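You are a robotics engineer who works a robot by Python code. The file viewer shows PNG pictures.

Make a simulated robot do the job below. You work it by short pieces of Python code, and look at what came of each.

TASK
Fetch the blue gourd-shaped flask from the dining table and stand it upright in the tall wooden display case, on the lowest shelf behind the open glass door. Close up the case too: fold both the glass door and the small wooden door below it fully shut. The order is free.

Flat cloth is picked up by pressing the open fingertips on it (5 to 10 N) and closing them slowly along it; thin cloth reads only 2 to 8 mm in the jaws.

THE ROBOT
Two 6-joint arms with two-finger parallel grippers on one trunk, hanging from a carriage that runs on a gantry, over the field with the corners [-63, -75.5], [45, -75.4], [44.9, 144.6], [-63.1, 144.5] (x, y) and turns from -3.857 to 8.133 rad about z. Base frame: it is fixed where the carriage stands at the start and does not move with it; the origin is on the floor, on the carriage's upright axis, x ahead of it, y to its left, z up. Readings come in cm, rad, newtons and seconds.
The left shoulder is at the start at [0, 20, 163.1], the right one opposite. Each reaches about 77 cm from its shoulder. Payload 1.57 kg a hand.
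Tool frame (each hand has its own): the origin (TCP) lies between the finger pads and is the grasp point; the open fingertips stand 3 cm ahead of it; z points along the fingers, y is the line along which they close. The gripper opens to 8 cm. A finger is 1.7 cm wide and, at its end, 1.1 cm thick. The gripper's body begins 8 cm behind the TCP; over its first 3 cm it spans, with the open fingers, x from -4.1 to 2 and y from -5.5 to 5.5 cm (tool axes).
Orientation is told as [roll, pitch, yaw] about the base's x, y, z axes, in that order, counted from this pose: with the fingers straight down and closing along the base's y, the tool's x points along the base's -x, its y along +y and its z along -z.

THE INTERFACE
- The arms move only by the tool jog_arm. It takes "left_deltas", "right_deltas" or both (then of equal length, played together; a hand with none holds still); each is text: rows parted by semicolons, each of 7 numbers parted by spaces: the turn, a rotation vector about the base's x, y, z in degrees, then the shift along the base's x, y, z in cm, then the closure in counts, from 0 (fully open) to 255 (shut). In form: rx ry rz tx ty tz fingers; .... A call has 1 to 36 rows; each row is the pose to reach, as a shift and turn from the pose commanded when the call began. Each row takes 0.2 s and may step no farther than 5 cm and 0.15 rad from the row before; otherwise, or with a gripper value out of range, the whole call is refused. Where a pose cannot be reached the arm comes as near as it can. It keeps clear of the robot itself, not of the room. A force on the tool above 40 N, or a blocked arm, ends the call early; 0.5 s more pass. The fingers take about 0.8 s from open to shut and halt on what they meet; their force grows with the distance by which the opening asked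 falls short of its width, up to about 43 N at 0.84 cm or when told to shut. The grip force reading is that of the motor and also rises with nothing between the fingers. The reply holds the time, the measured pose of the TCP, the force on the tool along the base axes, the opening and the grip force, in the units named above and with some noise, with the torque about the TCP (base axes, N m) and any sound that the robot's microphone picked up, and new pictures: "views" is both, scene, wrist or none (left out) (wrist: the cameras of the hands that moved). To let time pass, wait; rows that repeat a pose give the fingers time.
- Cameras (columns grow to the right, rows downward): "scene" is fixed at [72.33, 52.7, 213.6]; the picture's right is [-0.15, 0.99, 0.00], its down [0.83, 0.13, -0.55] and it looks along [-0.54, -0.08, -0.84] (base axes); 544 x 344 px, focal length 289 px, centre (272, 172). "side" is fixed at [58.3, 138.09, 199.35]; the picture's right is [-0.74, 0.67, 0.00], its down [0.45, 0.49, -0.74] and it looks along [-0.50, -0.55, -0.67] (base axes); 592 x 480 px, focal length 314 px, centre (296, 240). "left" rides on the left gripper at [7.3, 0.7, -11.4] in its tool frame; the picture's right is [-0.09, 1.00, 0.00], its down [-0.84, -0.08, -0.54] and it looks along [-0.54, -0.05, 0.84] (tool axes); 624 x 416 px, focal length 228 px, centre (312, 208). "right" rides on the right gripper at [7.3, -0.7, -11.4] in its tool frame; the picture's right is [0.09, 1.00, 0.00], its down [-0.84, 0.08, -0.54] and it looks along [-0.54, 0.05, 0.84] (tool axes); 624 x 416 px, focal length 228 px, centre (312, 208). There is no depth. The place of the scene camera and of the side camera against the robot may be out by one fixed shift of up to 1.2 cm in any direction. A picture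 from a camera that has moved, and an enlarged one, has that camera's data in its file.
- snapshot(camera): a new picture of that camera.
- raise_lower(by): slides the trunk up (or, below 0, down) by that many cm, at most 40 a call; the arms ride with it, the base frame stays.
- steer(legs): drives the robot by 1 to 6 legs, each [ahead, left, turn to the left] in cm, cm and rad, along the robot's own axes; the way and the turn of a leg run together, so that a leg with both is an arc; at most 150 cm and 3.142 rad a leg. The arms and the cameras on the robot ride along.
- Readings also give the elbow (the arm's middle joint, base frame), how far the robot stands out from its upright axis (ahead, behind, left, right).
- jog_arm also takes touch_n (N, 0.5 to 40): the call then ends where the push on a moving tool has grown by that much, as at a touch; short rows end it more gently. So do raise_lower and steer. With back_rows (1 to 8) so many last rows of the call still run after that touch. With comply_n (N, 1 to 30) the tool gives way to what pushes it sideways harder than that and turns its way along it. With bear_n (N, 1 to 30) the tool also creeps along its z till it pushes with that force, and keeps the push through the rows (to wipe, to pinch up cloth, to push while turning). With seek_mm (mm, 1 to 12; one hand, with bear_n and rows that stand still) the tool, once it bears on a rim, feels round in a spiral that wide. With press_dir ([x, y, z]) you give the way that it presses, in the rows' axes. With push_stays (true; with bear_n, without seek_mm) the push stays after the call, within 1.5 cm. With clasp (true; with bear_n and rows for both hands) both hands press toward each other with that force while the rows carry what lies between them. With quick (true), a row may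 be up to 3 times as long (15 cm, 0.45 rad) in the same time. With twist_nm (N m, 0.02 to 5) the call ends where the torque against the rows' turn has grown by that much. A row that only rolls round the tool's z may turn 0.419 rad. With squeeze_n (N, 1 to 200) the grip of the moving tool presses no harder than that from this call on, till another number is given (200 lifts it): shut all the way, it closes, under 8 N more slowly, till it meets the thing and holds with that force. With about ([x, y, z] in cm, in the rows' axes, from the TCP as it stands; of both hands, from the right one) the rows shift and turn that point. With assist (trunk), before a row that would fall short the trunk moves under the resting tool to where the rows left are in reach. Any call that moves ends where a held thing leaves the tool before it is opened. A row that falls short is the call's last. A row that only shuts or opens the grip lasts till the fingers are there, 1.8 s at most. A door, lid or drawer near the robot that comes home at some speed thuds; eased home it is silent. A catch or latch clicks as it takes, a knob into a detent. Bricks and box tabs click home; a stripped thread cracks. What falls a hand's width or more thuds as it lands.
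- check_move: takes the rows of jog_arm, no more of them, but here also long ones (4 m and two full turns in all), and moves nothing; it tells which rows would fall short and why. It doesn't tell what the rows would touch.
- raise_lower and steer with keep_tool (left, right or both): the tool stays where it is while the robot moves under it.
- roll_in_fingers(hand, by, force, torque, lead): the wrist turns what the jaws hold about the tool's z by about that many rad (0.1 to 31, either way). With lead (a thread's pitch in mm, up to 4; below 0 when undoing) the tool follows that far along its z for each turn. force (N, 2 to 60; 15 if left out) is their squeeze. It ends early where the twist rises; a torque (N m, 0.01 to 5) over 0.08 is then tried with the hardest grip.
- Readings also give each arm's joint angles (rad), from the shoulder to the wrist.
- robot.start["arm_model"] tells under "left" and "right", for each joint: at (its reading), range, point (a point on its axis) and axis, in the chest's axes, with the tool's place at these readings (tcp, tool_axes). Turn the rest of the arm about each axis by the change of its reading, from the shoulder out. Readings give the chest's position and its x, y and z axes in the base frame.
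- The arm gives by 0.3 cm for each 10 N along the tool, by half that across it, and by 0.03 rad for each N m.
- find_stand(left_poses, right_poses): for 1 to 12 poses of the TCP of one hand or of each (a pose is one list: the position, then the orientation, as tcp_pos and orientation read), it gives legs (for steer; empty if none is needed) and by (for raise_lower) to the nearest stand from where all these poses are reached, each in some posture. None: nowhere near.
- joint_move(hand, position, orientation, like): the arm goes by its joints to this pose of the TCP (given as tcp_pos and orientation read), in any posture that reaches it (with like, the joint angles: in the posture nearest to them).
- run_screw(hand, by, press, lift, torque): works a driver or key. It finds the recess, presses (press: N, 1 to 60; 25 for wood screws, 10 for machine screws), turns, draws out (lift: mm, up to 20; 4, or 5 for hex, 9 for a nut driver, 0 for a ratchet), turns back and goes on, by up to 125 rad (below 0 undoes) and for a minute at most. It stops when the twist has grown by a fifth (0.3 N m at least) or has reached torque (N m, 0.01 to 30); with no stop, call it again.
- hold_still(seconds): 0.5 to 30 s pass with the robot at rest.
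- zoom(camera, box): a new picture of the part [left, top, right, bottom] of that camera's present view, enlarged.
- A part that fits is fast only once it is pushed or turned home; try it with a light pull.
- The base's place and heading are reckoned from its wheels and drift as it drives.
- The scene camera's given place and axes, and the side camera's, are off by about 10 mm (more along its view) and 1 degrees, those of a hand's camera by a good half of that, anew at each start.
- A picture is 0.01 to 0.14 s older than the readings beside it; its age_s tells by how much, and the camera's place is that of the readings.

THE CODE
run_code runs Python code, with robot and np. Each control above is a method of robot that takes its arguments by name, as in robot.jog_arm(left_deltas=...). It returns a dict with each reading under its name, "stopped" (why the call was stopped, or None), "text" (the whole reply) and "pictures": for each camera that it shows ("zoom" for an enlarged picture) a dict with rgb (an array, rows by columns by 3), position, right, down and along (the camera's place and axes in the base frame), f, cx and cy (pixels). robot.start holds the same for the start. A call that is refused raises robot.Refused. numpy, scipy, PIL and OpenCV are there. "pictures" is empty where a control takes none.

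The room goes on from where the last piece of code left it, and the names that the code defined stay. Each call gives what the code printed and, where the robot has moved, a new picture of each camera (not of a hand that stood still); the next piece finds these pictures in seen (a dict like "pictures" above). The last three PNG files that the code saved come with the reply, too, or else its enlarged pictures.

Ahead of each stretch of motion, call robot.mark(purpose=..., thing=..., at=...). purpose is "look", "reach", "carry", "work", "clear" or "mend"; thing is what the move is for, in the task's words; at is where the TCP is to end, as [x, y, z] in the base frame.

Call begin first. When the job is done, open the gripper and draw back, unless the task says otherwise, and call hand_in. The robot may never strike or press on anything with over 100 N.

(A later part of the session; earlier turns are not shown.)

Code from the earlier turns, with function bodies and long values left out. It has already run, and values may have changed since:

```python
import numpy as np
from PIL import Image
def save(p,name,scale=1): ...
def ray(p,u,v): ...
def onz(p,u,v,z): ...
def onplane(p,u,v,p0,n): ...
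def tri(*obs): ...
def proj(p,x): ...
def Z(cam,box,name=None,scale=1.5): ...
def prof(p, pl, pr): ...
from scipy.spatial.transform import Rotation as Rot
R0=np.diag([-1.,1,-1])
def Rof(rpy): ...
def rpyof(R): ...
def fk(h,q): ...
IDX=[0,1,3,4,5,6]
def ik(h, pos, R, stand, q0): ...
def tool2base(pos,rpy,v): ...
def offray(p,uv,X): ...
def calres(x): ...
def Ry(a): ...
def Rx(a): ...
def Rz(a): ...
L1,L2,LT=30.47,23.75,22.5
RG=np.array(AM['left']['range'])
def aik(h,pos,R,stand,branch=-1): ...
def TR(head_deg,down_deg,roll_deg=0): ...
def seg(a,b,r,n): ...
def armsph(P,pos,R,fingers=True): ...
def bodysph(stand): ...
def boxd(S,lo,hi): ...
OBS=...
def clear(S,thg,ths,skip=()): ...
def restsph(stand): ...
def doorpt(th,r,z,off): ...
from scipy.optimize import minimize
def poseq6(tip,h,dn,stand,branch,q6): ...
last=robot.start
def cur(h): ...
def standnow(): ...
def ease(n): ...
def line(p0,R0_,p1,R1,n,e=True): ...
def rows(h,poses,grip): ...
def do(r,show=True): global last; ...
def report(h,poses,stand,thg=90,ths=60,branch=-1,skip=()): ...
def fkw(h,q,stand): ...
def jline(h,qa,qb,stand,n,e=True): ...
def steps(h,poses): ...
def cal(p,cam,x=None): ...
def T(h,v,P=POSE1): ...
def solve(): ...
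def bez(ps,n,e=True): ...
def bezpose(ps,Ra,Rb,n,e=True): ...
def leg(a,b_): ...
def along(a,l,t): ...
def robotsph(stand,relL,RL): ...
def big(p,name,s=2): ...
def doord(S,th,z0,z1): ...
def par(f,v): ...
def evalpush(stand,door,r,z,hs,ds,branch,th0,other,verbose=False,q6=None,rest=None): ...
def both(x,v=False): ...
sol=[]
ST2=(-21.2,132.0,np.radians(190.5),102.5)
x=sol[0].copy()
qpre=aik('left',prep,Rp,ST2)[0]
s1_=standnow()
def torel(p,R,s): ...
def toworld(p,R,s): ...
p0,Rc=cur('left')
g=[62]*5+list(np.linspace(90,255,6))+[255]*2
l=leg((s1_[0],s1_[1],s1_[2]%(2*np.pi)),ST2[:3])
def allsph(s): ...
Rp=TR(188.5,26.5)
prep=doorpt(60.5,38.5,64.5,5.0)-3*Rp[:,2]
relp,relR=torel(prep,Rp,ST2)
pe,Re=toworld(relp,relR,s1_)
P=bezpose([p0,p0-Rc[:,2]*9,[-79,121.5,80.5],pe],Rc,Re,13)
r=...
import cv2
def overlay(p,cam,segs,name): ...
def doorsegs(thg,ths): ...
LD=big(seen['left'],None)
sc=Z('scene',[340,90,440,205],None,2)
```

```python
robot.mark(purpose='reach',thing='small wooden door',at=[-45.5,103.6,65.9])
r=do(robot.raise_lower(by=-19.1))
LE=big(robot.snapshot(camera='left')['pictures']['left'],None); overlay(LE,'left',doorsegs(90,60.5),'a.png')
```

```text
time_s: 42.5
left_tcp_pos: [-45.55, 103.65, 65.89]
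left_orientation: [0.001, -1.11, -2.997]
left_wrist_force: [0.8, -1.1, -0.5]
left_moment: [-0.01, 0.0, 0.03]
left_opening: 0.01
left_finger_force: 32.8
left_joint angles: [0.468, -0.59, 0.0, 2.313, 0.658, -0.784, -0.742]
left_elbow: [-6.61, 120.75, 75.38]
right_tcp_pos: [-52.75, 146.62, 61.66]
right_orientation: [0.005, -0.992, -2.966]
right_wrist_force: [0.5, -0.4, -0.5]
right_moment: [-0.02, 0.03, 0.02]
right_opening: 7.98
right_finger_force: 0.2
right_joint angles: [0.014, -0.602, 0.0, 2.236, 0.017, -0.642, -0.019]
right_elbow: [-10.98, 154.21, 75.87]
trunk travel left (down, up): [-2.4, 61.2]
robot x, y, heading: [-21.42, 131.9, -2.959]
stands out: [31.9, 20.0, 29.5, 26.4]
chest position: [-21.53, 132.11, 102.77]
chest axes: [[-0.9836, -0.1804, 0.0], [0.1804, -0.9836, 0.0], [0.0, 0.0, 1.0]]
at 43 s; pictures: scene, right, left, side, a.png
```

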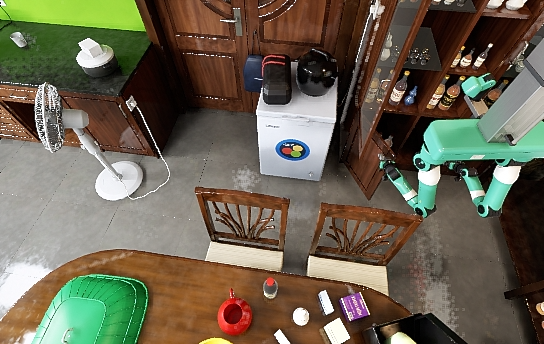

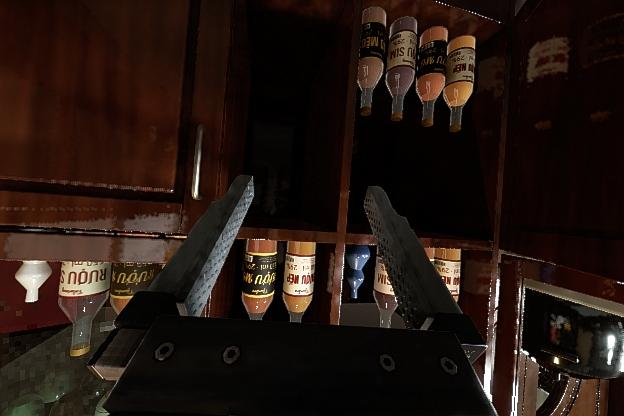

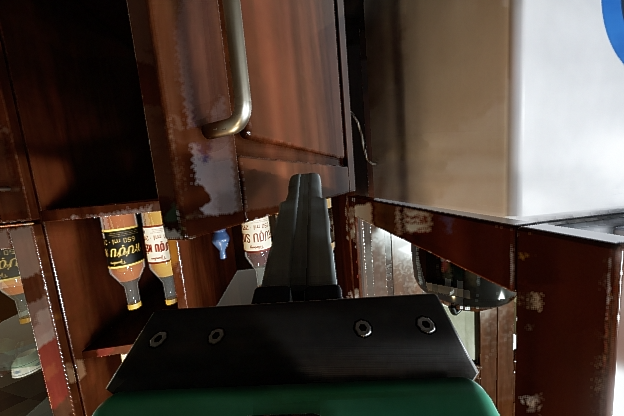

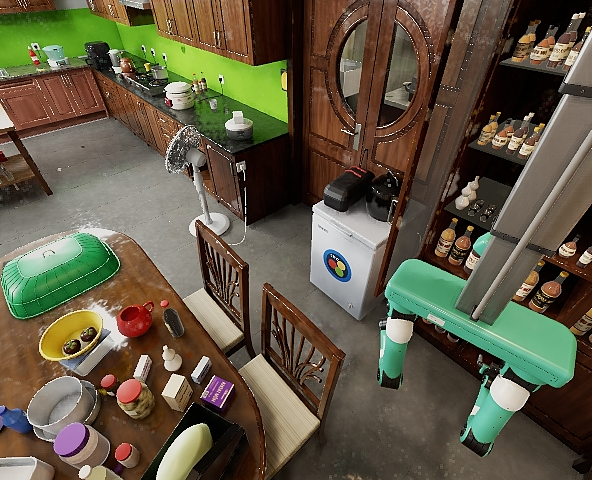

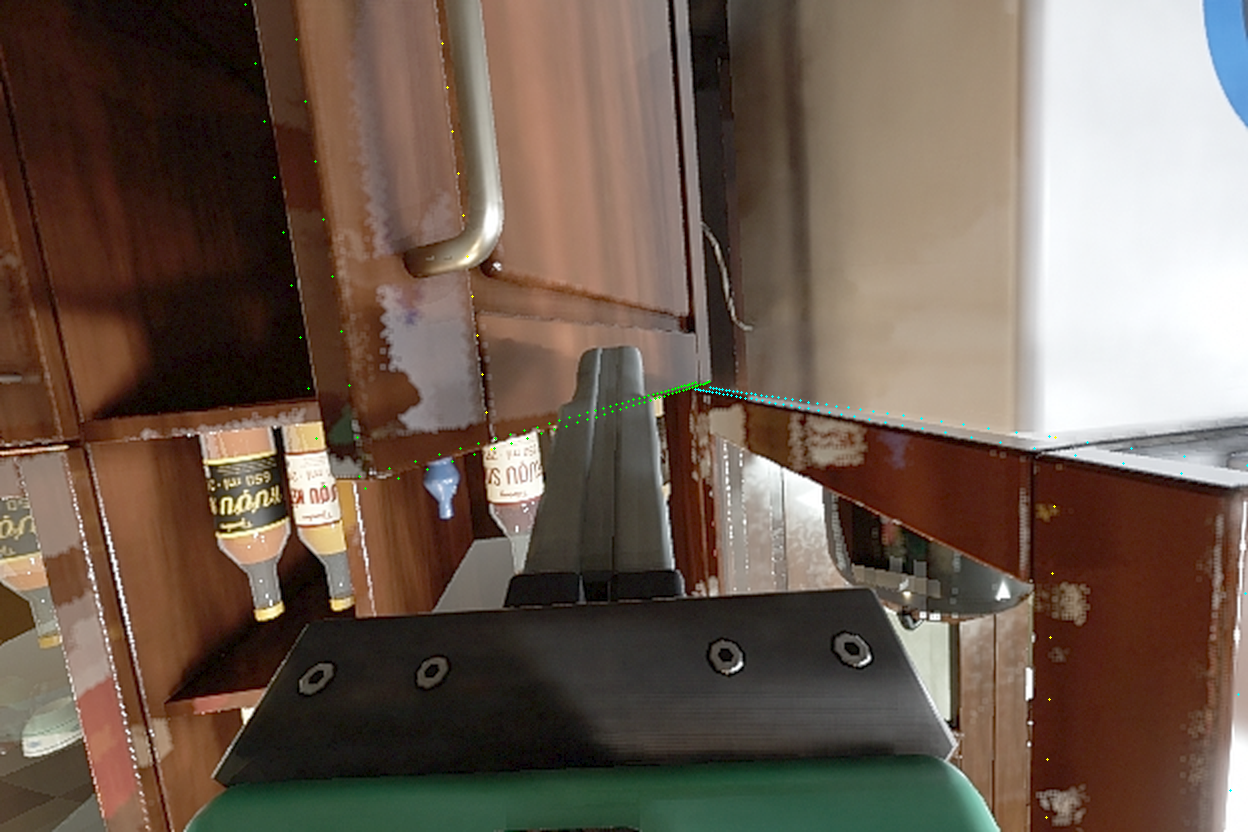

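```python
def pushpath(r_,z,hs,ds,th0,th1,off0,branch,q6,n,stand,offc=.8):
    # arc length runs from -(off0-offc) (in the air) to the end of the arc
    A=off0-offc; Lr=r_*np.radians(th0-th1)
    t=(np.arange(n)+.5)/n; v=np.minimum(1,.45+t*2.2)*np.minimum(1,.22+(1-t)*2.6)
    s=np.cumsum(v); s=s/s[-1]*(A+Lr)-A; out=[]
    for si in s:
        th=th0-np.degrees(max(si,0)/r_); off=offc+max(-si,0); f=1-th/th0
        pos,R,q,Pj,m=poseq6(doorpt(th,r_,z,off),par(f,hs),par(f,ds),stand,branch,q6)
        out.append((pos,R,th,q,Pj,m))
    return out
s_=standnow()
PP=pushpath(38.5,64.6,(188,168,169),(26.5,26,31),60.5,2.8,5,-1,None,30,s_)
RS,BS=restsph(s_)
for pos,R,th,q,Pj,m in PP: print(round(th,1),pos,q,round(m,2),clear(np.vstack([armsph(Pj,pos,R,False),RS,BS]),90,th))
P=[(a_[0],a_[1]) for a_ in PP]; print(steps('left',P))
ck=robot.check_move(left_deltas=rows('left',P,255))['text']; print(ck)
if 'every row' in ck:
    robot.mark(purpose='work',thing='small wooden door',at=[round(float(v),1) for v in P[-1][0]])
    r=do(robot.jog_arm(left_deltas=rows('left',P,255)))
    sc=Z('scene',[340,90,460,190],None,2); overlay(sc,'scene',doorsegs(90,2.8),'b.png')
```

```text
60.5 [-45.89 104.33  65.94] [ 0.4  -0.59  0.    2.31  0.6  -0.75 -0.68] 0.21 ('small', np.float64(5.7))
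60.5 [-46.38 105.18  65.94] [ 0.3  -0.59  0.    2.31  0.49 -0.7  -0.55] 0.25 ('small', np.float64(5.1))
60.5 [-46.93 106.15  65.94] [ 0.19 -0.59  0.    2.31  0.34 -0.65 -0.38] 0.25 ('small', np.float64(4.6))
60.5 [-47.54 107.23  65.94] [ 0.06 -0.58  0.    2.31  0.16 -0.63 -0.18] 0.26 ('small', np.float64(4.2))
58.5 [-48.19 108.34  65.93] [ 0.01 -0.56  0.    2.3   0.14 -0.63 -0.15] 0.27 ('small', np.float64(4.4))
56.2 [-48.96 109.52  65.92] [-0.04 -0.54  0.    2.28  0.12 -0.63 -0.13] 0.28 ('small', np.float64(4.6))
53.8 [-49.86 110.77  65.91] [-0.09 -0.51  0.    2.27  0.09 -0.64 -0.1 ] 0.3 ('small', np.float64(4.9))
51.2 [-50.9  112.09  65.9 ] [-0.14 -0.48  0.    2.25  0.07 -0.65 -0.08] 0.31 ('small', np.float64(5.3))
48.6 [-52.   113.36  65.9 ] [-0.18 -0.44  0.    2.22  0.06 -0.66 -0.06] 0.3 ('small', np.float64(5.7))
46.0 [-53.17 114.59  65.89] [-0.22 -0.4   0.    2.2   0.05 -0.68 -0.05] 0.28 ('small', np.float64(6.1))
43.3 [-54.4  115.77  65.89] [-0.26 -0.35  0.    2.17  0.04 -0.69 -0.05] 0.27 ('small', np.float64(6.5))
40.7 [-55.69 116.91  65.89] [-0.28 -0.3   0.    2.13  0.04 -0.7  -0.04] 0.26 ('small', np.float64(6.9))
38.1 [-57.04 117.99  65.9 ] [-0.31 -0.25  0.    2.09  0.04 -0.72 -0.04] 0.24 ('small', np.float64(7.2))
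35.5 [-58.44 119.01  65.9 ] [-0.33 -0.2   0.    2.05  0.04 -0.73 -0.04] 0.23 ('small', np.float64(7.6))
32.9 [-59.88 119.98  65.91] [-0.34 -0.15  0.    2.    0.04 -0.74 -0.05] 0.22 ('small', np.float64(8.0))
30.3 [-61.37 120.89  65.92] [-0.36 -0.09  0.    1.95  0.04 -0.74 -0.05] 0.22 ('small', np.float64(8.3))
27.6 [-62.91 121.74  65.93] [-0.37 -0.04  0.    1.89  0.05 -0.75 -0.05] 0.21 ('small', np.float64(8.7))
25.0 [-64.48 122.53  65.94] [-0.38  0.02  0.    1.83  0.05 -0.75 -0.05] 0.21 ('small', np.float64(9.0))
22.4 [-66.09 123.25  65.95] [-0.39  0.08  0.    1.77  0.04 -0.75 -0.05] 0.21 ('small', np.float64(9.2))
19.8 [-67.72 123.91  65.97] [-0.4   0.14  0.    1.7   0.04 -0.74 -0.05] 0.22 ('small', np.float64(9.4))
17.2 [-69.39 124.5   65.98] [-0.4   0.2   0.    1.62  0.04 -0.73 -0.04] 0.23 ('small', np.float64(9.6))
14.7 [-71.01 125.    66.  ] [-0.41  0.26  0.    1.54  0.03 -0.72 -0.03] 0.24 ('small', np.float64(9.6))
12.4 [-72.5  125.4   66.02] [-0.41  0.32  0.    1.47  0.02 -0.71 -0.03] 0.25 ('small', np.float64(9.6))
10.3 [-73.85 125.71  66.04] [-0.41  0.37  0.    1.39  0.01 -0.69 -0.02] 0.27 ('small', np.float64(9.5))
8.5 [-75.06 125.95  66.06] [-0.41  0.42  0.    1.32  0.01 -0.67 -0.01] 0.29 ('small', np.float64(9.4))
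6.9 [-76.12 126.13  66.07] [-0.41  0.46  0.    1.25 -0.   -0.65  0.  ] 0.31 ('small', np.float64(9.3))
5.5 [-77.04 126.27  66.09] [-0.41  0.5   0.    1.19 -0.01 -0.64  0.02] 0.32 ('small', np.float64(9.2))
4.4 [-77.81 126.36  66.1 ] [-0.42  0.53  0.    1.13 -0.02 -0.62  0.03] 0.34 ('small', np.float64(9.1))
3.5 [-78.42 126.43  66.11] [-0.42  0.56  0.    1.09 -0.03 -0.6   0.04] 0.36 ('small', np.float64(9.0))
2.8 [-78.89 126.48  66.11] [-0.42  0.58  0.    1.05 -0.04 -0.59  0.04] 0.37 ('small', np.float64(9.0))
(np.float64(1.7673744595117402), np.float64(0.037760650674533054))
every row is in reach
time_s: 49.0
left_tcp_pos: [-78.86, 126.39, 66.0]
left_orientation: [-0.006, -1.041, 2.931]
left_wrist_force: [-0.4, -0.7, 0.2]
left_moment: [-0.01, 0.0, 0.03]
left_opening: 0.01
left_finger_force: 33.2
left_joint angles: [-0.412, 0.583, 0.0, 1.052, -0.026, -0.597, 0.033]
left_elbow: [-36.97, 116.81, 79.29]
right_tcp_pos: [-52.76, 146.62, 61.61]
right_orientation: [0.003, -0.992, -2.966]
right_wrist_force: [1.2, 0.0, -0.2]
right_moment: [-0.03, 0.03, 0.01]
right_opening: 7.98
right_finger_force: 0.0
right_joint angles: [0.014, -0.602, 0.0, 2.234, 0.017, -0.641, -0.017]
right_elbow: [-10.98, 154.21, 75.87]
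left joints allow a turn about the tool's z of: [2.967, -2.967]
trunk travel left (down, up): [-2.4, 61.2]
robot x, y, heading: [-21.42, 131.9, -2.959]
stands out: [60.6, 20.0, 28.3, 26.4]
chest position: [-21.53, 132.11, 102.77]
chest axes: [[-0.9836, -0.1804, 0.0], [0.1804, -0.9836, 0.0], [0.0001, 0.0, 1.0]]
heard: click
at 49 s; pictures: scene, left, side, b.png
```

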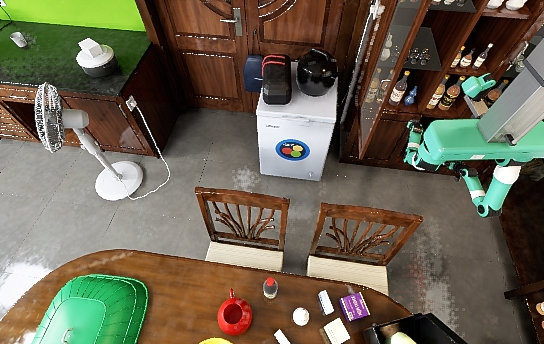

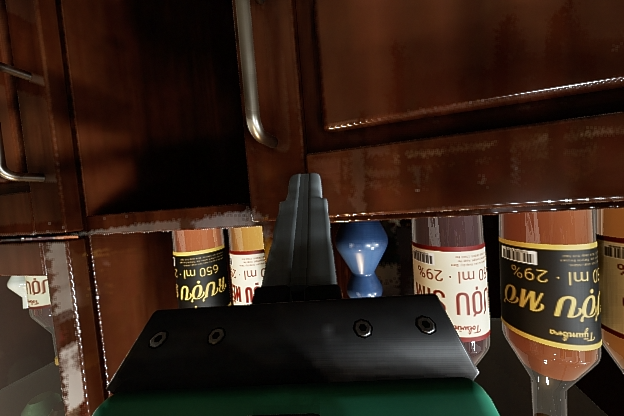

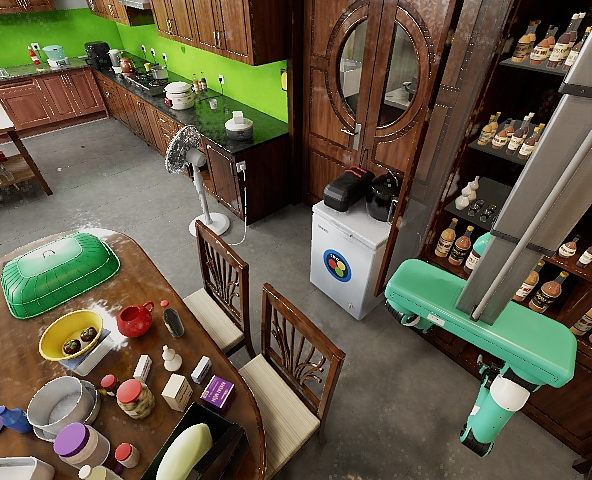

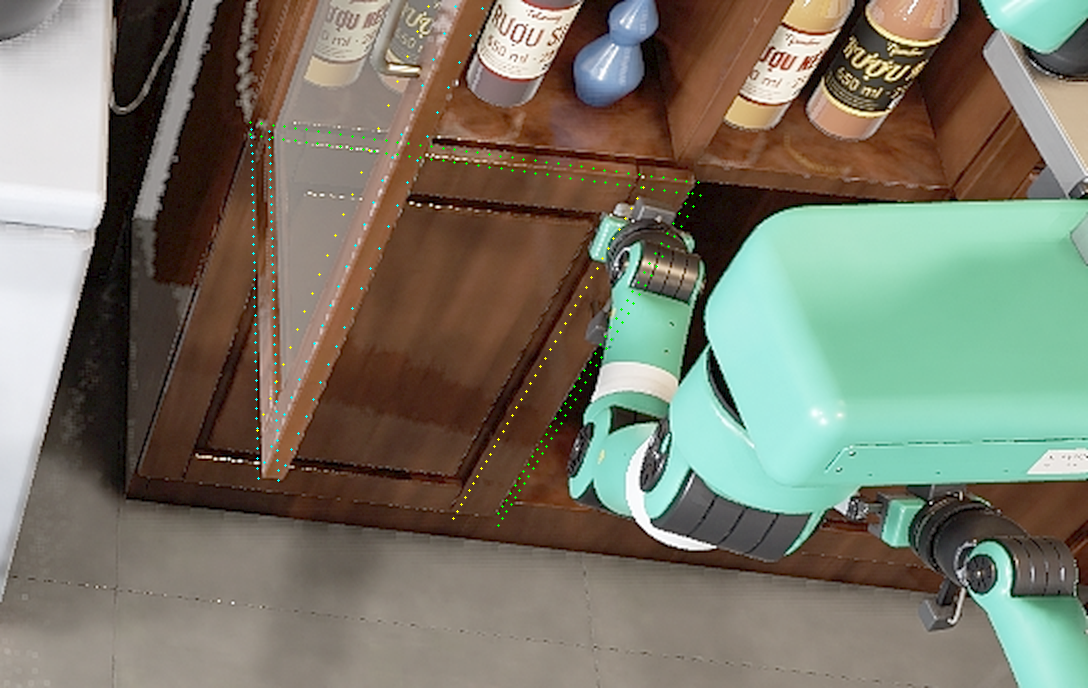

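```python
def ZG(cam,box,name,scale=2,gam=.6):
    p=Z(cam,box,None,scale); Image.fromarray((255*(p['rgb']/255.)**gam).astype(np.uint8)).save(name); return p
k1=ZG('left',[0,60,330,280],'a.png')
k2=ZG('right',[160,85,460,285],'b.png')
k3=ZG('scene',[390,95,440,127],'c.png')
```

```text
at 49 s; pictures: a.png, b.png, c.png
```

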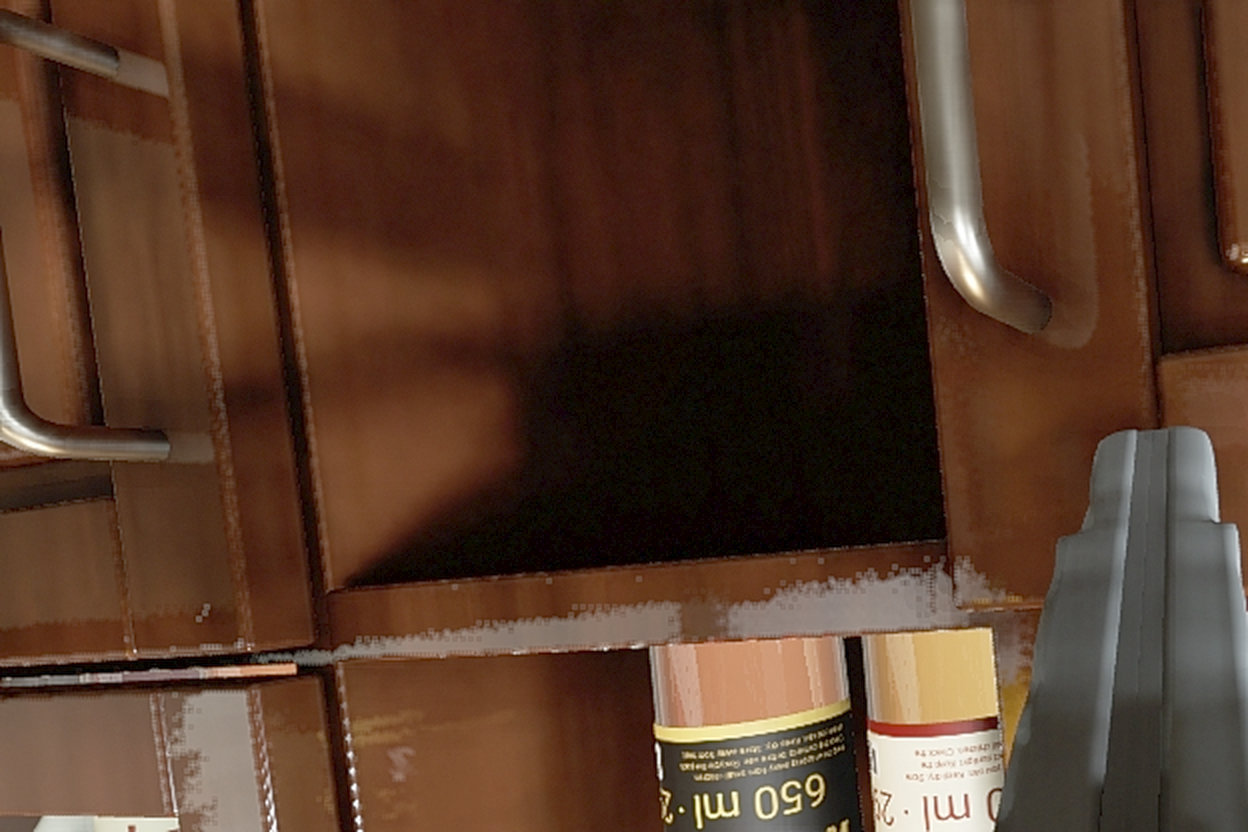

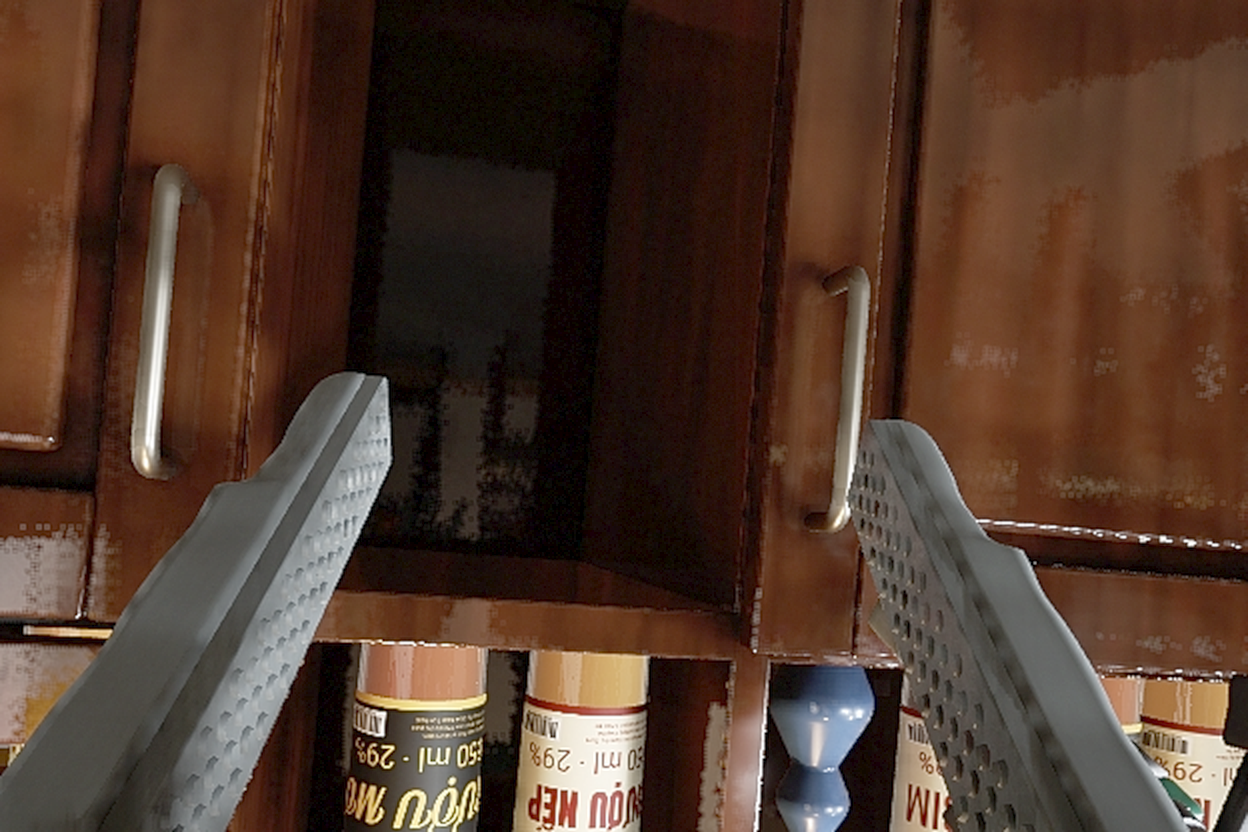

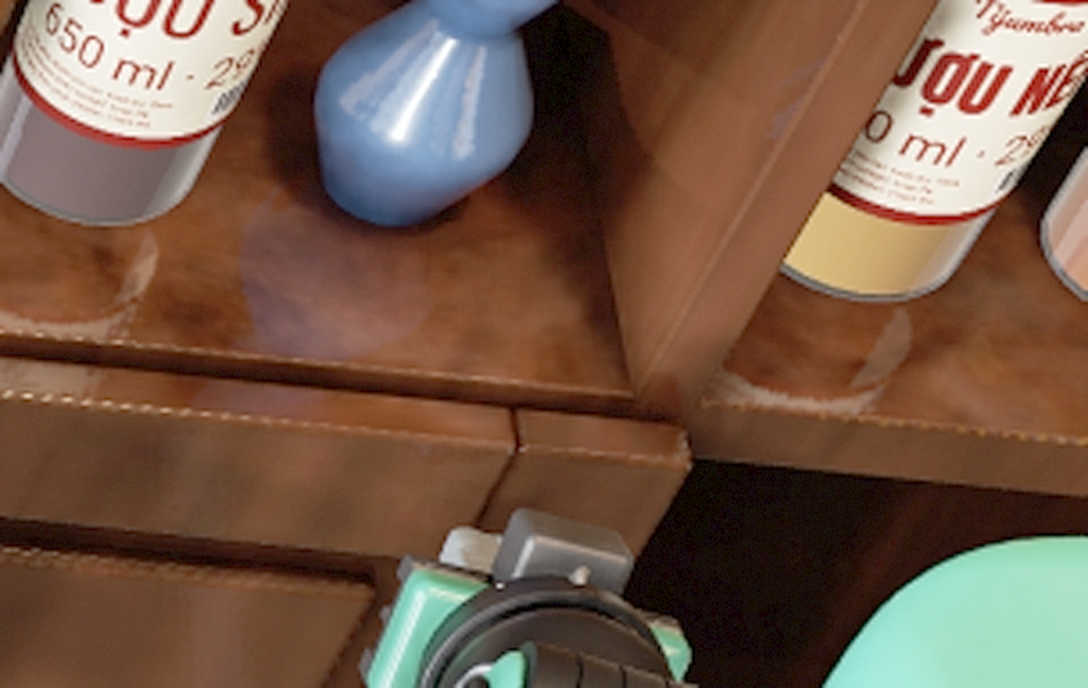

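```python
K1,K2,K3=cal(k1,'left'),cal(k2,'right'),cal(k3,'scene')
print('small corner',tri((K1,958,608),(K2,758,654)),tri((K1,958,608),(K2,758,654),(K3,690,463)))
print('small handle root',tri((K1,1042,314),(K2,812,521)))
print('right handle root',tri((K1,165,445),(K2,160,465)),tri((K1,116,66),(K2,186,190)))
print('right door joint',tri((K1,133,655),(K2,82,620)))
print('edge line',[onz(K3,*uv,67.3) for uv in ((0,395),(300,428),(517,451),(690,463))],'shelf',[onz(K3,*uv,68) for uv in ((0,332),(300,364),(630,398),(1080,442))])
```

```text
small corner (array([-83.66, 132.31,  67.22]), [0.14, 0.14]) (array([-83.6 , 132.45,  67.26]), [0.24, 0.14, 0.25])
small handle root (array([-84.12, 129.76,  60.54]), [0.01, 0.01])
right handle root (array([-84.43, 160.45,  60.44]), [0.01, 0.01]) (array([-84.4 , 160.37,  48.4 ]), [0.1, 0.1])
right door joint (array([-84.2 , 162.93,  67.23]), [0.12, 0.12])
edge line [array([-83.51, 110.98,  67.3 ]), array([-83.39, 120.45,  67.3 ]), array([-83.35, 127.26,  67.3 ]), array([-83.6, 132.7,  67.3])] shelf [array([-85.66, 110.9 ,  68.  ]), array([-85.58, 120.41,  68.  ]), array([-85.54, 130.78,  68.  ]), array([-85.61, 144.8 ,  68.  ])]
at 49 s; pictures: none, as the robot has not moved
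```

```python
s_=standnow(); RS,BS=restsph(s_)
HS,DS,ZG_,RG_=(158,128,152),(-7,-8,2),86,41.8
pg,Rg,qg,Pg,mg=poseq6(doorpt(90,RG_,ZG_,4.2),HS[0],DS[0],s_,1,0.)
print(pg,qg,mg)
qa=np.array(last['left_joint angles'])
def fkfast(q,stand):
    B=Rz(stand[2]); c=np.array([stand[0],stand[1],stand[3]]); sh=np.array([0,19.96,0]); A=Rz(q[0])
    a1=q[1]+.1098; a2=q[1]+q[3]-.1415
    el=sh+A@np.array([L1*np.sin(a1),0,-L1*np.cos(a1)]); w=el+A@np.array([L2*np.sin(a2),0,-L2*np.cos(a2)])
    R=A@Ry(-(q[1]+q[3]))@Rz(q[4])@Ry(-q[5])@Rz(q[6])@R0
    return B@(w+LT*R[:,2])+c,B@R,np.array([sh,el,w])@B.T+c
print(fkfast(qa,s_)[0],cur('left')[0])
def qpath(x,n,e=False):
    C=[qa]+[np.insert(v,2,0) for v in x.reshape(-1,6)]+[qg]
    return np.array([qa]+bez(C,n,e)[0])
def tcost(x,v=False,n=18):
    Q=qpath(x,n); c=0; Ps=[]; Rs=[]
    for i,q in enumerate(Q):
        p,R,Pj=fkfast(q,s_); A=armsph(Pj,p,R); Ps.append(p); Rs.append(R[:,2])
        dg=doord(A,np.pi/2,68,205); ds=min(doord(A,0,8,68),boxd(A,(-125,88,0),(-85.5,202,210))); dc=boxd(A,*OBS['chair2'])
        db=min(np.min(np.linalg.norm(A[8:-1][:,None,:3]-O[None,:,:3],axis=2)-A[8:-1][:,None,3]-O[None,:,3]) for O in (RS,BS))
        m=np.min(np.minimum(q-RG[:,0],RG[:,1]-q)[IDX]); t=i/n
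        c+=max(0,min(4.5,2.6+(1-t)*20)-dg)**2*3+max(0,min(5,t*30)-ds)**2+max(0,7-dc)**2+max(0,8-db)**2+300*max(0,.15-m)**2
        if v: print(p,q,'glass %.1f case %.1f chair %.1f self %.1f m %.2f'%(dg,ds,dc,db,m))
    return c+.03*n*np.sum(np.diff(Ps,axis=0)**2)/60*3+n*np.sum(np.diff(Q,axis=0)**2)*.25+n*np.sum(np.diff(Rs,axis=0)**2)*2
x0=np.array([[-.3,.0,1.7,-.3,-.3,0],[.5,-.4,2.1,-1.,.6,0],[1.5,0,1.8,-1.3,1.8,0]]).ravel()
s=minimize(tcost,x0,method='BFGS',options=dict(maxiter=60,eps=1e-3)); XT=s.x; print(s.fun); tcost(XT,True,24)
```

```text
[-39.54  83.28  85.63] [ 1.36  0.4   0.    1.6  -1.3   1.84  0.  ] 0.16662214527777808
[-78.86 126.38  66.07] [-78.86 126.39  66.  ]
898.4722991726236
[-78.86 126.38  66.07] [-0.41  0.58  0.    1.05 -0.03 -0.6   0.03] glass 21.4 case 2.1 chair 18.1 self 1.2 m 0.36
[-77.52 125.98  65.97] [-0.42  0.49  0.    1.14 -0.09 -0.52  0.03] glass 21.6 case 3.3 chair 18.1 self 1.2 m 0.44
[-75.79 124.65  65.62] [-0.42  0.39  0.    1.23 -0.18 -0.43  0.03] glass 21.6 case 4.9 chair 18.1 self 1.2 m 0.53
[-73.69 122.68  65.35] [-0.4   0.28  0.    1.31 -0.29 -0.33  0.02] glass 21.7 case 7.0 chair 18.1 self 1.2 m 0.63
[-71.22 120.42  65.35] [-0.37  0.17  0.    1.39 -0.42 -0.21  0.01] glass 21.5 case 9.4 chair 18.1 self 1.2 m 0.75
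[-68.4  118.15  65.67] [-0.31  0.06  0.    1.46 -0.55 -0.08  0.01] glass 20.6 case 12.2 chair 18.1 self 1.2 m 0.88
[-65.33 116.1   66.27] [-0.24 -0.05  0.    1.53 -0.68  0.07 -0.  ] glass 18.6 case 15.3 chair 18.1 self 1.2 m 1.03
[-62.12 114.37  67.07] [-0.15 -0.15  0.    1.6  -0.8   0.21 -0.01] glass 15.9 case 18.5 chair 18.1 self 1.2 m 0.96
[-58.94 112.95  68.02] [-0.04 -0.23  0.    1.67 -0.91  0.36 -0.02] glass 13.5 case 21.7 chair 16.5 self 1.2 m 0.90
[-55.94 111.74  69.14] [ 0.09 -0.31  0.    1.74 -1.01  0.52 -0.03] glass 11.3 case 24.7 chair 14.7 self 1.2 m 0.83
[-53.23 110.61  70.43] [ 0.23 -0.38  0.    1.8  -1.09  0.67 -0.04] glass 9.3 case 27.6 chair 13.8 self 1.2 m 0.77
[-50.87 109.41  71.93] [ 0.38 -0.42  0.    1.86 -1.15  0.83 -0.04] glass 7.6 case 30.1 chair 14.0 self 1.2 m 0.71
[-48.82 108.02  73.63] [ 0.55 -0.46  0.    1.92 -1.2   0.98 -0.05] glass 6.0 case 32.4 chair 15.1 self 1.2 m 0.65
[-46.94 106.38  75.49] [ 0.72 -0.47  0.    1.97 -1.22  1.12 -0.05] glass 4.8 case 34.7 chair 16.8 self 1.2 m 0.60
[-45.1  104.51  77.42] [ 0.89 -0.47  0.    2.02 -1.23  1.26 -0.05] glass 4.2 case 37.0 chair 18.1 self 1.2 m 0.55
[-43.17 102.5   79.3 ] [ 1.06 -0.44  0.    2.06 -1.22  1.38 -0.05] glass 4.8 case 39.0 chair 18.1 self 1.2 m 0.51
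[-41.07 100.49  81.02] [ 1.23 -0.4   0.    2.08 -1.2   1.5  -0.05] glass 6.6 case 41.1 chair 18.1 self 1.2 m 0.48
[-38.84  98.55  82.47] [ 1.37 -0.35  0.    2.1  -1.17  1.61 -0.05] glass 6.7 case 43.3 chair 18.1 self 1.2 m 0.40
[-36.57  96.72  83.6 ] [ 1.5  -0.28  0.    2.1  -1.14  1.69 -0.04] glass 5.2 case 45.6 chair 18.1 self 1.2 m 0.31
[-34.42  94.93  84.45] [ 1.6  -0.19  0.    2.08 -1.12  1.77 -0.04] glass 4.3 case 47.7 chair 16.3 self 1.2 m 0.24
[-32.61  93.03  85.07] [ 1.66 -0.09  0.    2.04 -1.1   1.82 -0.03] glass 4.4 case 49.5 chair 14.3 self 1.2 m 0.18
[-31.51  90.85  85.56] [ 1.68  0.02  0.    1.98 -1.1   1.86 -0.03] glass 4.8 case 50.6 chair 13.1 self 1.2 m 0.15
[-31.68  88.27  85.95] [ 1.64  0.14  0.    1.89 -1.13  1.88 -0.02] glass 4.5 case 50.4 chair 13.2 self 1.2 m 0.13
[-33.99  85.45  86.12] [ 1.54  0.27  0.    1.76 -1.19  1.87 -0.01] glass 3.0 case 48.2 chair 15.6 self 1.2 m 0.14
[-39.54  83.28  85.63] [ 1.36  0.4   0.    1.6  -1.3   1.84  0.  ] glass 3.1 case 42.8 chair 18.1 self 1.2 m 0.17
at 49 s; pictures: none, as the robot has not moved
```

```python
Qd=qpath(XT,400); F=[fkfast(q,s_) for q in Qd]
dl=[max(np.linalg.norm(b_[0]-a_[0])/3.0,np.linalg.norm(Rot.from_matrix(b_[1]@a_[1].T).as_rotvec())/.1,np.abs(qb-qa_).max()/.12) for a_,b_,qa_,qb in zip(F,F[1:],Qd,Qd[1:])]
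cum=np.r_[0,np.cumsum(dl)]; print(cum[-1])
n=32; t=(np.arange(n)+.5)/n; v=np.minimum(1,.45+t*4)*np.minimum(1,.35+(1-t)*3); sN=np.cumsum(v)/v.sum()*cum[-1]
QT=np.array([[np.interp(si,cum,Qd[:,j]) for j in range(7)] for si in sN])
PT=[fkfast(q,s_)[:2] for q in QT]; print(steps('left',PT),QT[:,5])
print(robot.check_move(left_deltas=rows('left',PT,255))['text'])
```

```text
31.40096873099679
(np.float64(3.2918680991934686), np.float64(0.10999725648075559)) [-0.56 -0.5  -0.44 -0.37 -0.28 -0.2  -0.11 -0.01  0.09  0.21  0.33  0.46
  0.59  0.72  0.85  0.97  1.08  1.19  1.29  1.39  1.49  1.58  1.67  1.75
  1.82  1.86  1.88  1.87  1.87  1.86  1.85  1.84]
every row is in reach
at 49 s; pictures: scene, side
```

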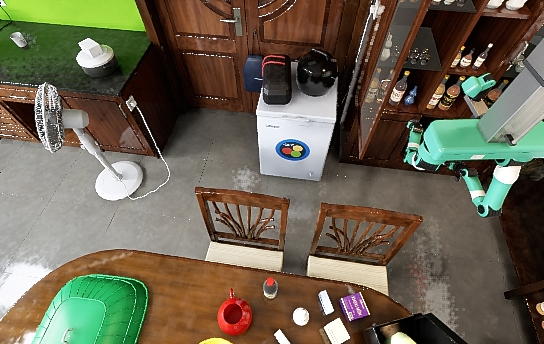

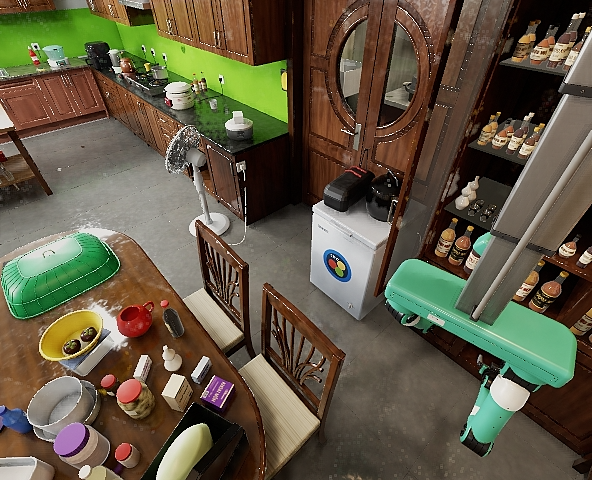

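```python
robot.mark(purpose='reach',thing='glass door',at=[round(float(v),1) for v in pg])
r=do(robot.jog_arm(left_deltas=rows('left',PT,255)))
LF=big(robot.snapshot(camera='left')['pictures']['left'],None); overlay(LF,'left',doorsegs(90,0),'a.png')
sc=Z('scene',[330,90,460,200],None,2); overlay(sc,'scene',doorsegs(90,0),'b.png')
```

```text
time_s: 55.8
left_tcp_pos: [-39.57, 83.37, 85.67]
left_orientation: [1.719, 0.488, 1.25]
left_wrist_force: [-0.6, 0.4, 0.6]
left_moment: [-0.03, 0.0, 0.01]
left_opening: 0.01
left_finger_force: 33.6
left_joint angles: [1.365, 0.396, 0.0, 1.604, -1.29, 1.843, 0.002]
left_elbow: [-18.2, 97.54, 75.78]
right_tcp_pos: [-52.77, 146.6, 61.61]
right_orientation: [0.005, -0.992, -2.966]
right_wrist_force: [-0.3, -0.3, 0.5]
right_moment: [-0.02, -0.02, 0.01]
right_opening: 7.98
right_finger_force: 0.0
right_joint angles: [0.014, -0.602, 0.0, 2.232, 0.017, -0.641, -0.019]
right_elbow: [-10.98, 154.21, 75.87]
left joints allow a turn about the tool's z of: [2.967, -2.967]
trunk travel left (down, up): [-2.4, 61.2]
robot x, y, heading: [-21.42, 131.9, -2.959]
stands out: [31.1, 20.0, 62.4, 26.3]
chest position: [-21.54, 132.1, 102.77]
chest axes: [[-0.9836, -0.1804, 0.0001], [0.1804, -0.9836, 0.0001], [0.0001, 0.0001, 1.0]]
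at 56 s; pictures: scene, left, side, a.png, b.png
```

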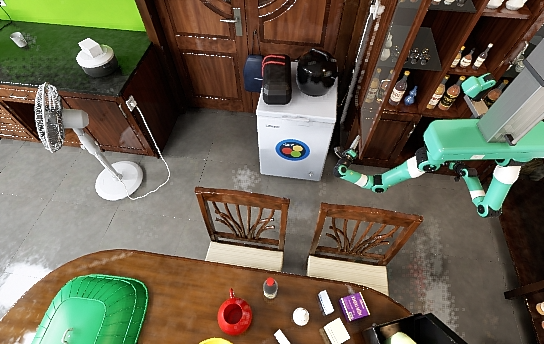

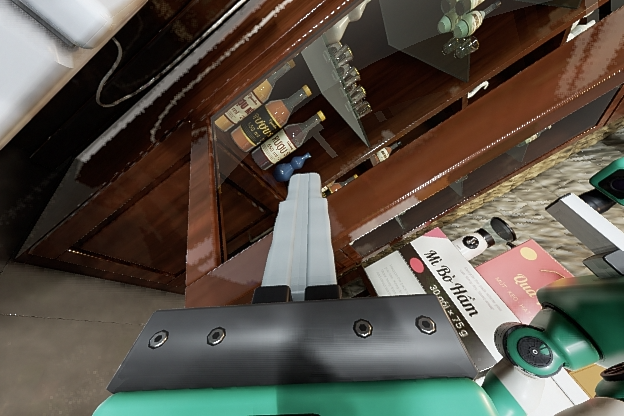

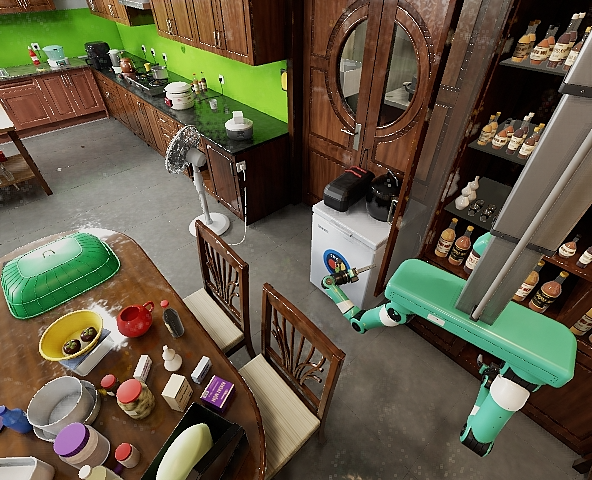

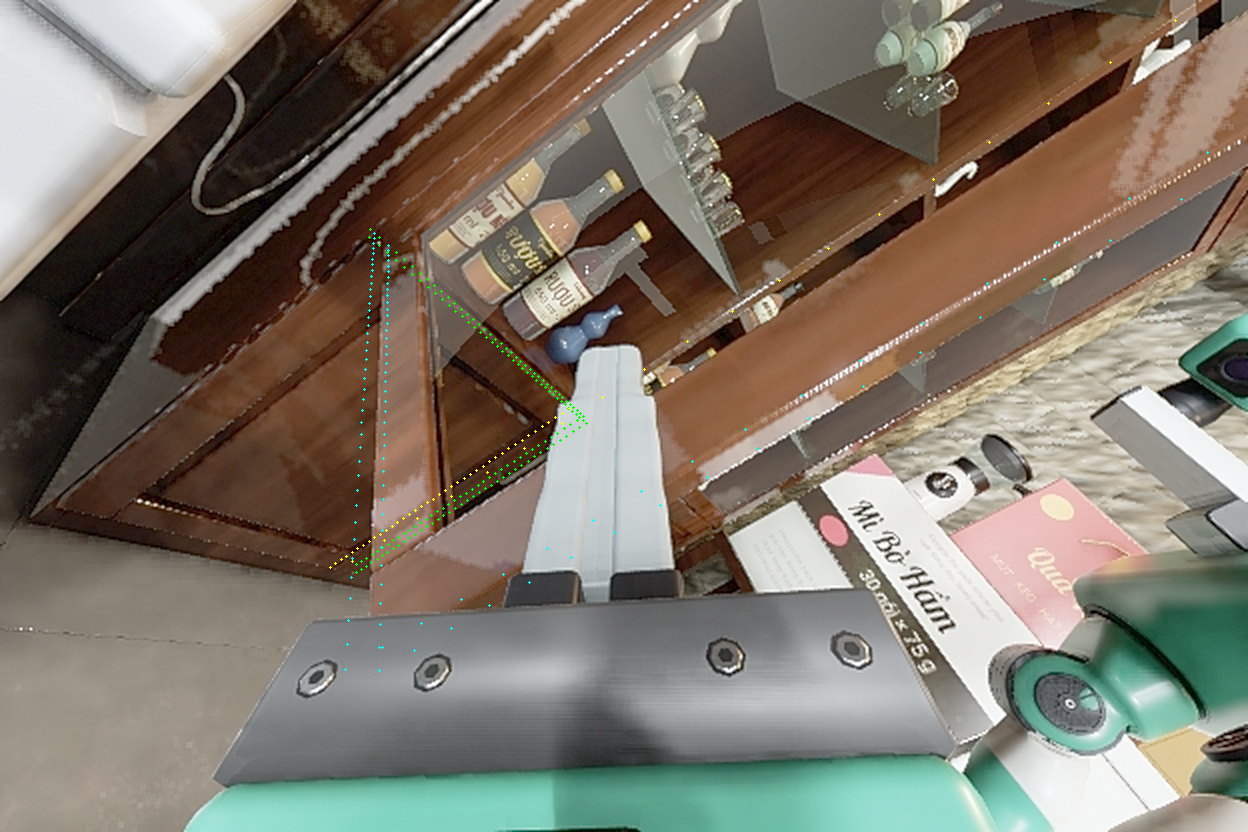

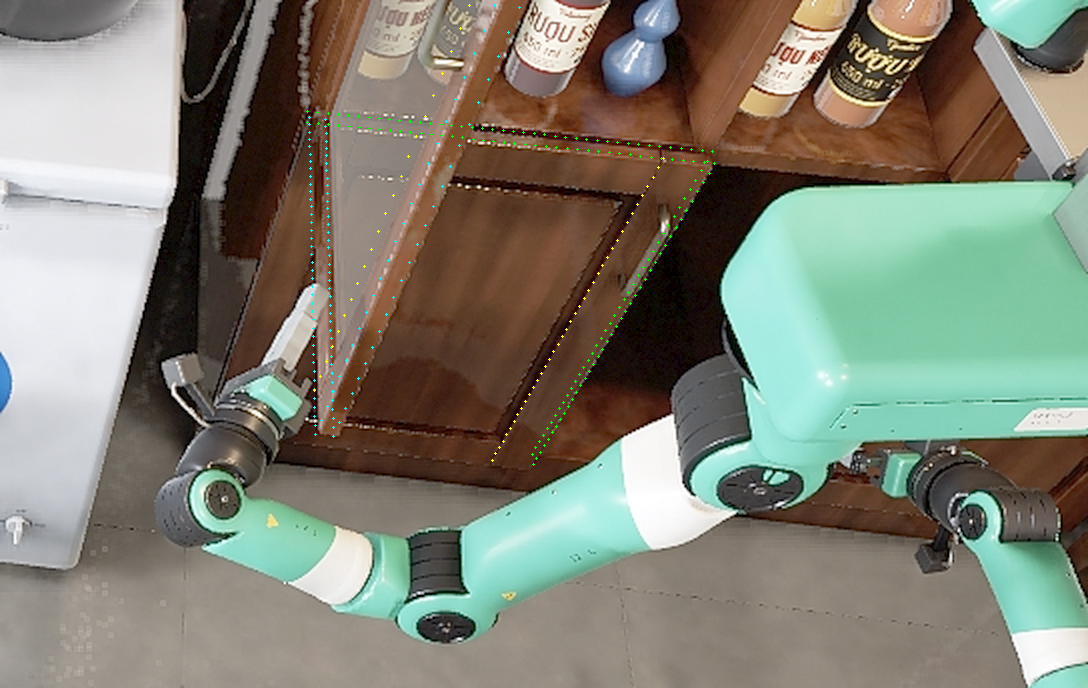

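```python
LDc,LEc,LFc=cal(LD,'left'),cal(LE,'left'),cal(LF,'left')
def vint(*obs):
    A=[];b_=[]
    for p,u,v in obs:
        o,d=ray(p,u,v); n=np.array([-d[1],d[0]]); n/=np.linalg.norm(n); A.append(n); b_.append(n@o[:2])
    x=np.linalg.lstsq(np.array(A),np.array(b_),rcond=None)[0]; return x,np.array(A)@x-b_
print('inner free corner',vint((LDc,1242,300),(LEc,1241,560),(LFc,760,445),(LFc,1230,175)))
for y in (88.6,89.6):
    print(y,'stile inner',[onplane(LFc,*uv,(0,y,0),(0,1,0)) for uv in ((660,398),(1000,168))],'free corner',[onplane(LFc,*uv,(0,y,0),(0,1,0)) for uv in ((790,408),(1200,165))],'bottom',[onplane(LFc,*uv,(0,y,0),(0,1,0)) for uv in ((375,400),(371,600))])
for y in (90.4,91.4):
    print(y,'LE',[onplane(LEc,*uv,(0,y,0),(0,1,0)) for uv in ((1035,455),(1243,490),(1030,700))],'LD',[onplane(LDc,*uv,(0,y,0),(0,1,0)) for uv in ((1038,300),(1242,300))])
p,R=cur('left'); print('tip',p+3*R[:,2],LFc['position'])
k=ZG('side',[340,245,400,300],'a.png',1.5,.8); K=cal(k,'side'); print(proj(K,p+3*R[:,2]),proj(K,doorpt(90,44.5,68,0)))
```

```text
inner free corner (array([-39.65,  90.61]), array([ 0.07, -0.07, -0.1 ,  0.09]))
88.6 stile inner [array([-43.12,  88.6 ,  86.92]), array([-43.65,  88.6 , 102.58])] free corner [array([-39.37,  88.6 ,  91.  ]), array([-39.32,  88.6 , 105.24])] bottom [array([-56.82,  88.6 ,  69.23]), array([-42.19,  88.6 ,  69.55])]
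89.6 stile inner [array([-43.94,  89.6 ,  86.8 ]), array([-44.5 ,  89.6 , 103.47])] free corner [array([-39.95,  89.6 ,  91.14]), array([-39.89,  89.6 , 106.3 ])] bottom [array([-58.53,  89.6 ,  67.96]), array([-42.94,  89.6 ,  68.29])]
90.4 LE [array([-44.14,  90.4 ,  68.22]), array([-39.74,  90.4 ,  68.13]), array([-44.15,  90.4 ,  76.43])] LD [array([-44.09,  90.4 ,  82.61]), array([-39.86,  90.4 ,  83.23])]
91.4 LE [array([-43.25,  91.4 ,  67.94]), array([-39.17,  91.4 ,  67.85]), array([-43.26,  91.4 ,  75.56])] LD [array([-43.19,  91.4 ,  82.67]), array([-39.27,  91.4 ,  83.24])]
tip [-42.32  84.5   86.06] [-30.51  73.21  88.83]
[520.09 263.34] [486.19 663.96]
at 56 s; pictures: a.png
```

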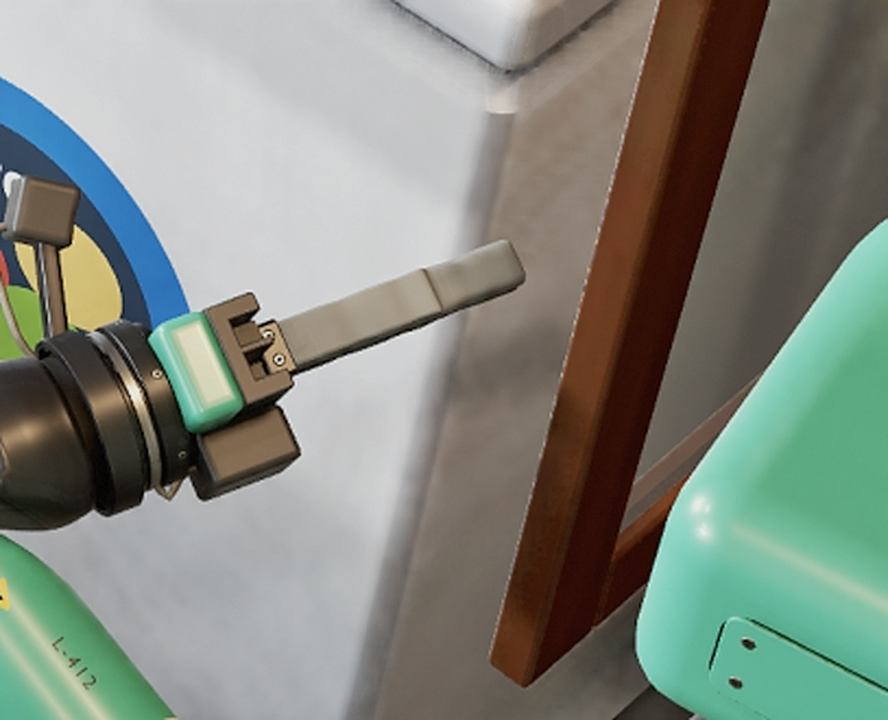

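```python
s_=standnow(); RS,BS=restsph(s_)
RG_=41.9
PP=pushpath(RG_,ZG_,HS,DS,90,22,4.1,1,0.,32,s_,offc=.5)
for pos,R,th,q,Pj,m in PP[::2]+PP[-1:]: print(round(th,1),pos,q,round(m,2),clear(np.vstack([armsph(Pj,pos,R,False),RS,BS]),th,0))
P=[(a_[0],a_[1]) for a_ in PP]; print(steps('left',P))
ck=robot.check_move(left_deltas=rows('left',P,255))['text']; print(ck)
if 'every row' in ck and min(a_[5] for a_ in PP)>.08:
    robot.mark(purpose='work',thing='glass door',at=[round(float(v),1) for v in P[-1][0]])
    r=do(robot.jog_arm(left_deltas=rows('left',P,255)))
    LG=big(robot.snapshot(camera='left')['pictures']['left'],None); overlay(LG,'left',doorsegs(22,0),'a.png')
    sc=Z('scene',[340,40,480,170],None,2); overlay(sc,'scene',doorsegs(22,0),'b.png')
```

```text
90.0 [-39.44  84.38  85.63] [ 1.37  0.36  0.    1.66 -1.29  1.84  0.  ] 0.17 ('glass', np.float64(9.1))
90.0 [-39.44  86.78  85.63] [ 1.36  0.29  0.    1.78 -1.28  1.82  0.  ] 0.18 ('glass', np.float64(8.0))
86.2 [-39.6   89.53  85.61] [ 1.34  0.25  0.    1.82 -1.25  1.86  0.  ] 0.15 ('glass', np.float64(8.2))
81.4 [-40.08  92.8   85.58] [ 1.29  0.21  0.    1.88 -1.21  1.89  0.  ] 0.12 ('glass', np.float64(8.5))
75.9 [-40.98  96.53  85.56] [ 1.21  0.15  0.    1.95 -1.19  1.89  0.  ] 0.12 ('glass', np.float64(8.9))
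70.3 [-42.27 100.28  85.54] [ 1.11  0.09  0.    2.01 -1.2   1.87  0.  ] 0.14 ('glass', np.float64(9.3))
64.7 [-43.93 103.94  85.54] [ 0.98  0.05  0.    2.07 -1.23  1.81  0.  ] 0.19 ('glass', np.float64(9.7))
59.1 [-45.92 107.47  85.54] [ 0.84  0.01  0.    2.12 -1.28  1.73  0.  ] 0.27 ('glass', np.float64(9.5))
53.5 [-48.23 110.83  85.55] [ 0.68 -0.01  0.    2.14 -1.35  1.63  0.  ] 0.37 ('glass', np.float64(7.5))
47.9 [-50.83 113.98  85.57] [ 0.51 -0.    0.    2.14 -1.43  1.52  0.  ] 0.42 ('glass', np.float64(7.1))
42.3 [-53.69 116.9   85.6 ] [ 0.36  0.03  0.    2.12 -1.52  1.39  0.  ] 0.45 ('glass', np.float64(7.7))
36.7 [-56.78 119.54  85.63] [ 0.21  0.07  0.    2.08 -1.62  1.28  0.  ] 0.49 ('glass', np.float64(9.4))
31.9 [-59.65 121.61  85.67] [ 0.1   0.13  0.    2.02 -1.7   1.18  0.  ] 0.54 ('glass', np.float64(9.5))
27.9 [-62.09 123.13  85.71] [ 0.03  0.18  0.    1.97 -1.77  1.1   0.  ] 0.6 ('glass', np.float64(9.3))
24.9 [-64.02 124.18  85.74] [-0.03  0.22  0.    1.92 -1.83  1.04  0.  ] 0.64 ('glass', np.float64(9.1))
22.7 [-65.4  124.87  85.77] [-0.06  0.25  0.    1.89 -1.87  1.    0.  ] 0.68 ('glass', np.float64(9.0))
22.0 [-65.88 125.09  85.78] [-0.07  0.26  0.    1.87 -1.89  0.99  0.  ] 0.69 ('glass', np.float64(9.0))
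(np.float64(2.04556060665846), np.float64(0.0471462538478213))
every row is in reach
time_s: 62.6
left_tcp_pos: [-65.88, 125.02, 85.72]
left_orientation: [1.66, 0.628, 0.812]
left_wrist_force: [0.0, 0.3, 0.7]
left_moment: [0.01, -0.01, -0.01]
left_opening: 0.01
left_finger_force: 33.3
left_joint angles: [-0.072, 0.262, 0.0, 1.88, -1.894, 0.991, 0.014]
left_elbow: [-29.24, 111.25, 74.12]
right_tcp_pos: [-52.75, 146.62, 61.61]
right_orientation: [0.003, -0.992, -2.966]
right_wrist_force: [0.6, 0.3, -0.1]
right_moment: [0.02, 0.01, 0.01]
right_opening: 7.98
right_finger_force: 0.1
right_joint angles: [0.014, -0.602, 0.0, 2.234, 0.017, -0.641, -0.017]
right_elbow: [-10.98, 154.21, 75.87]
left joints allow a turn about the tool's z of: [2.967, -2.967]
trunk travel left (down, up): [-2.4, 61.2]
robot x, y, heading: [-21.42, 131.9, -2.959]
stands out: [47.5, 20.0, 26.7, 26.4]
chest position: [-21.53, 132.11, 102.77]
chest axes: [[-0.9836, -0.1804, 0.0], [0.1804, -0.9836, 0.0], [0.0, 0.0, 1.0]]
at 63 s; pictures: scene, left, side, a.png, b.png
```

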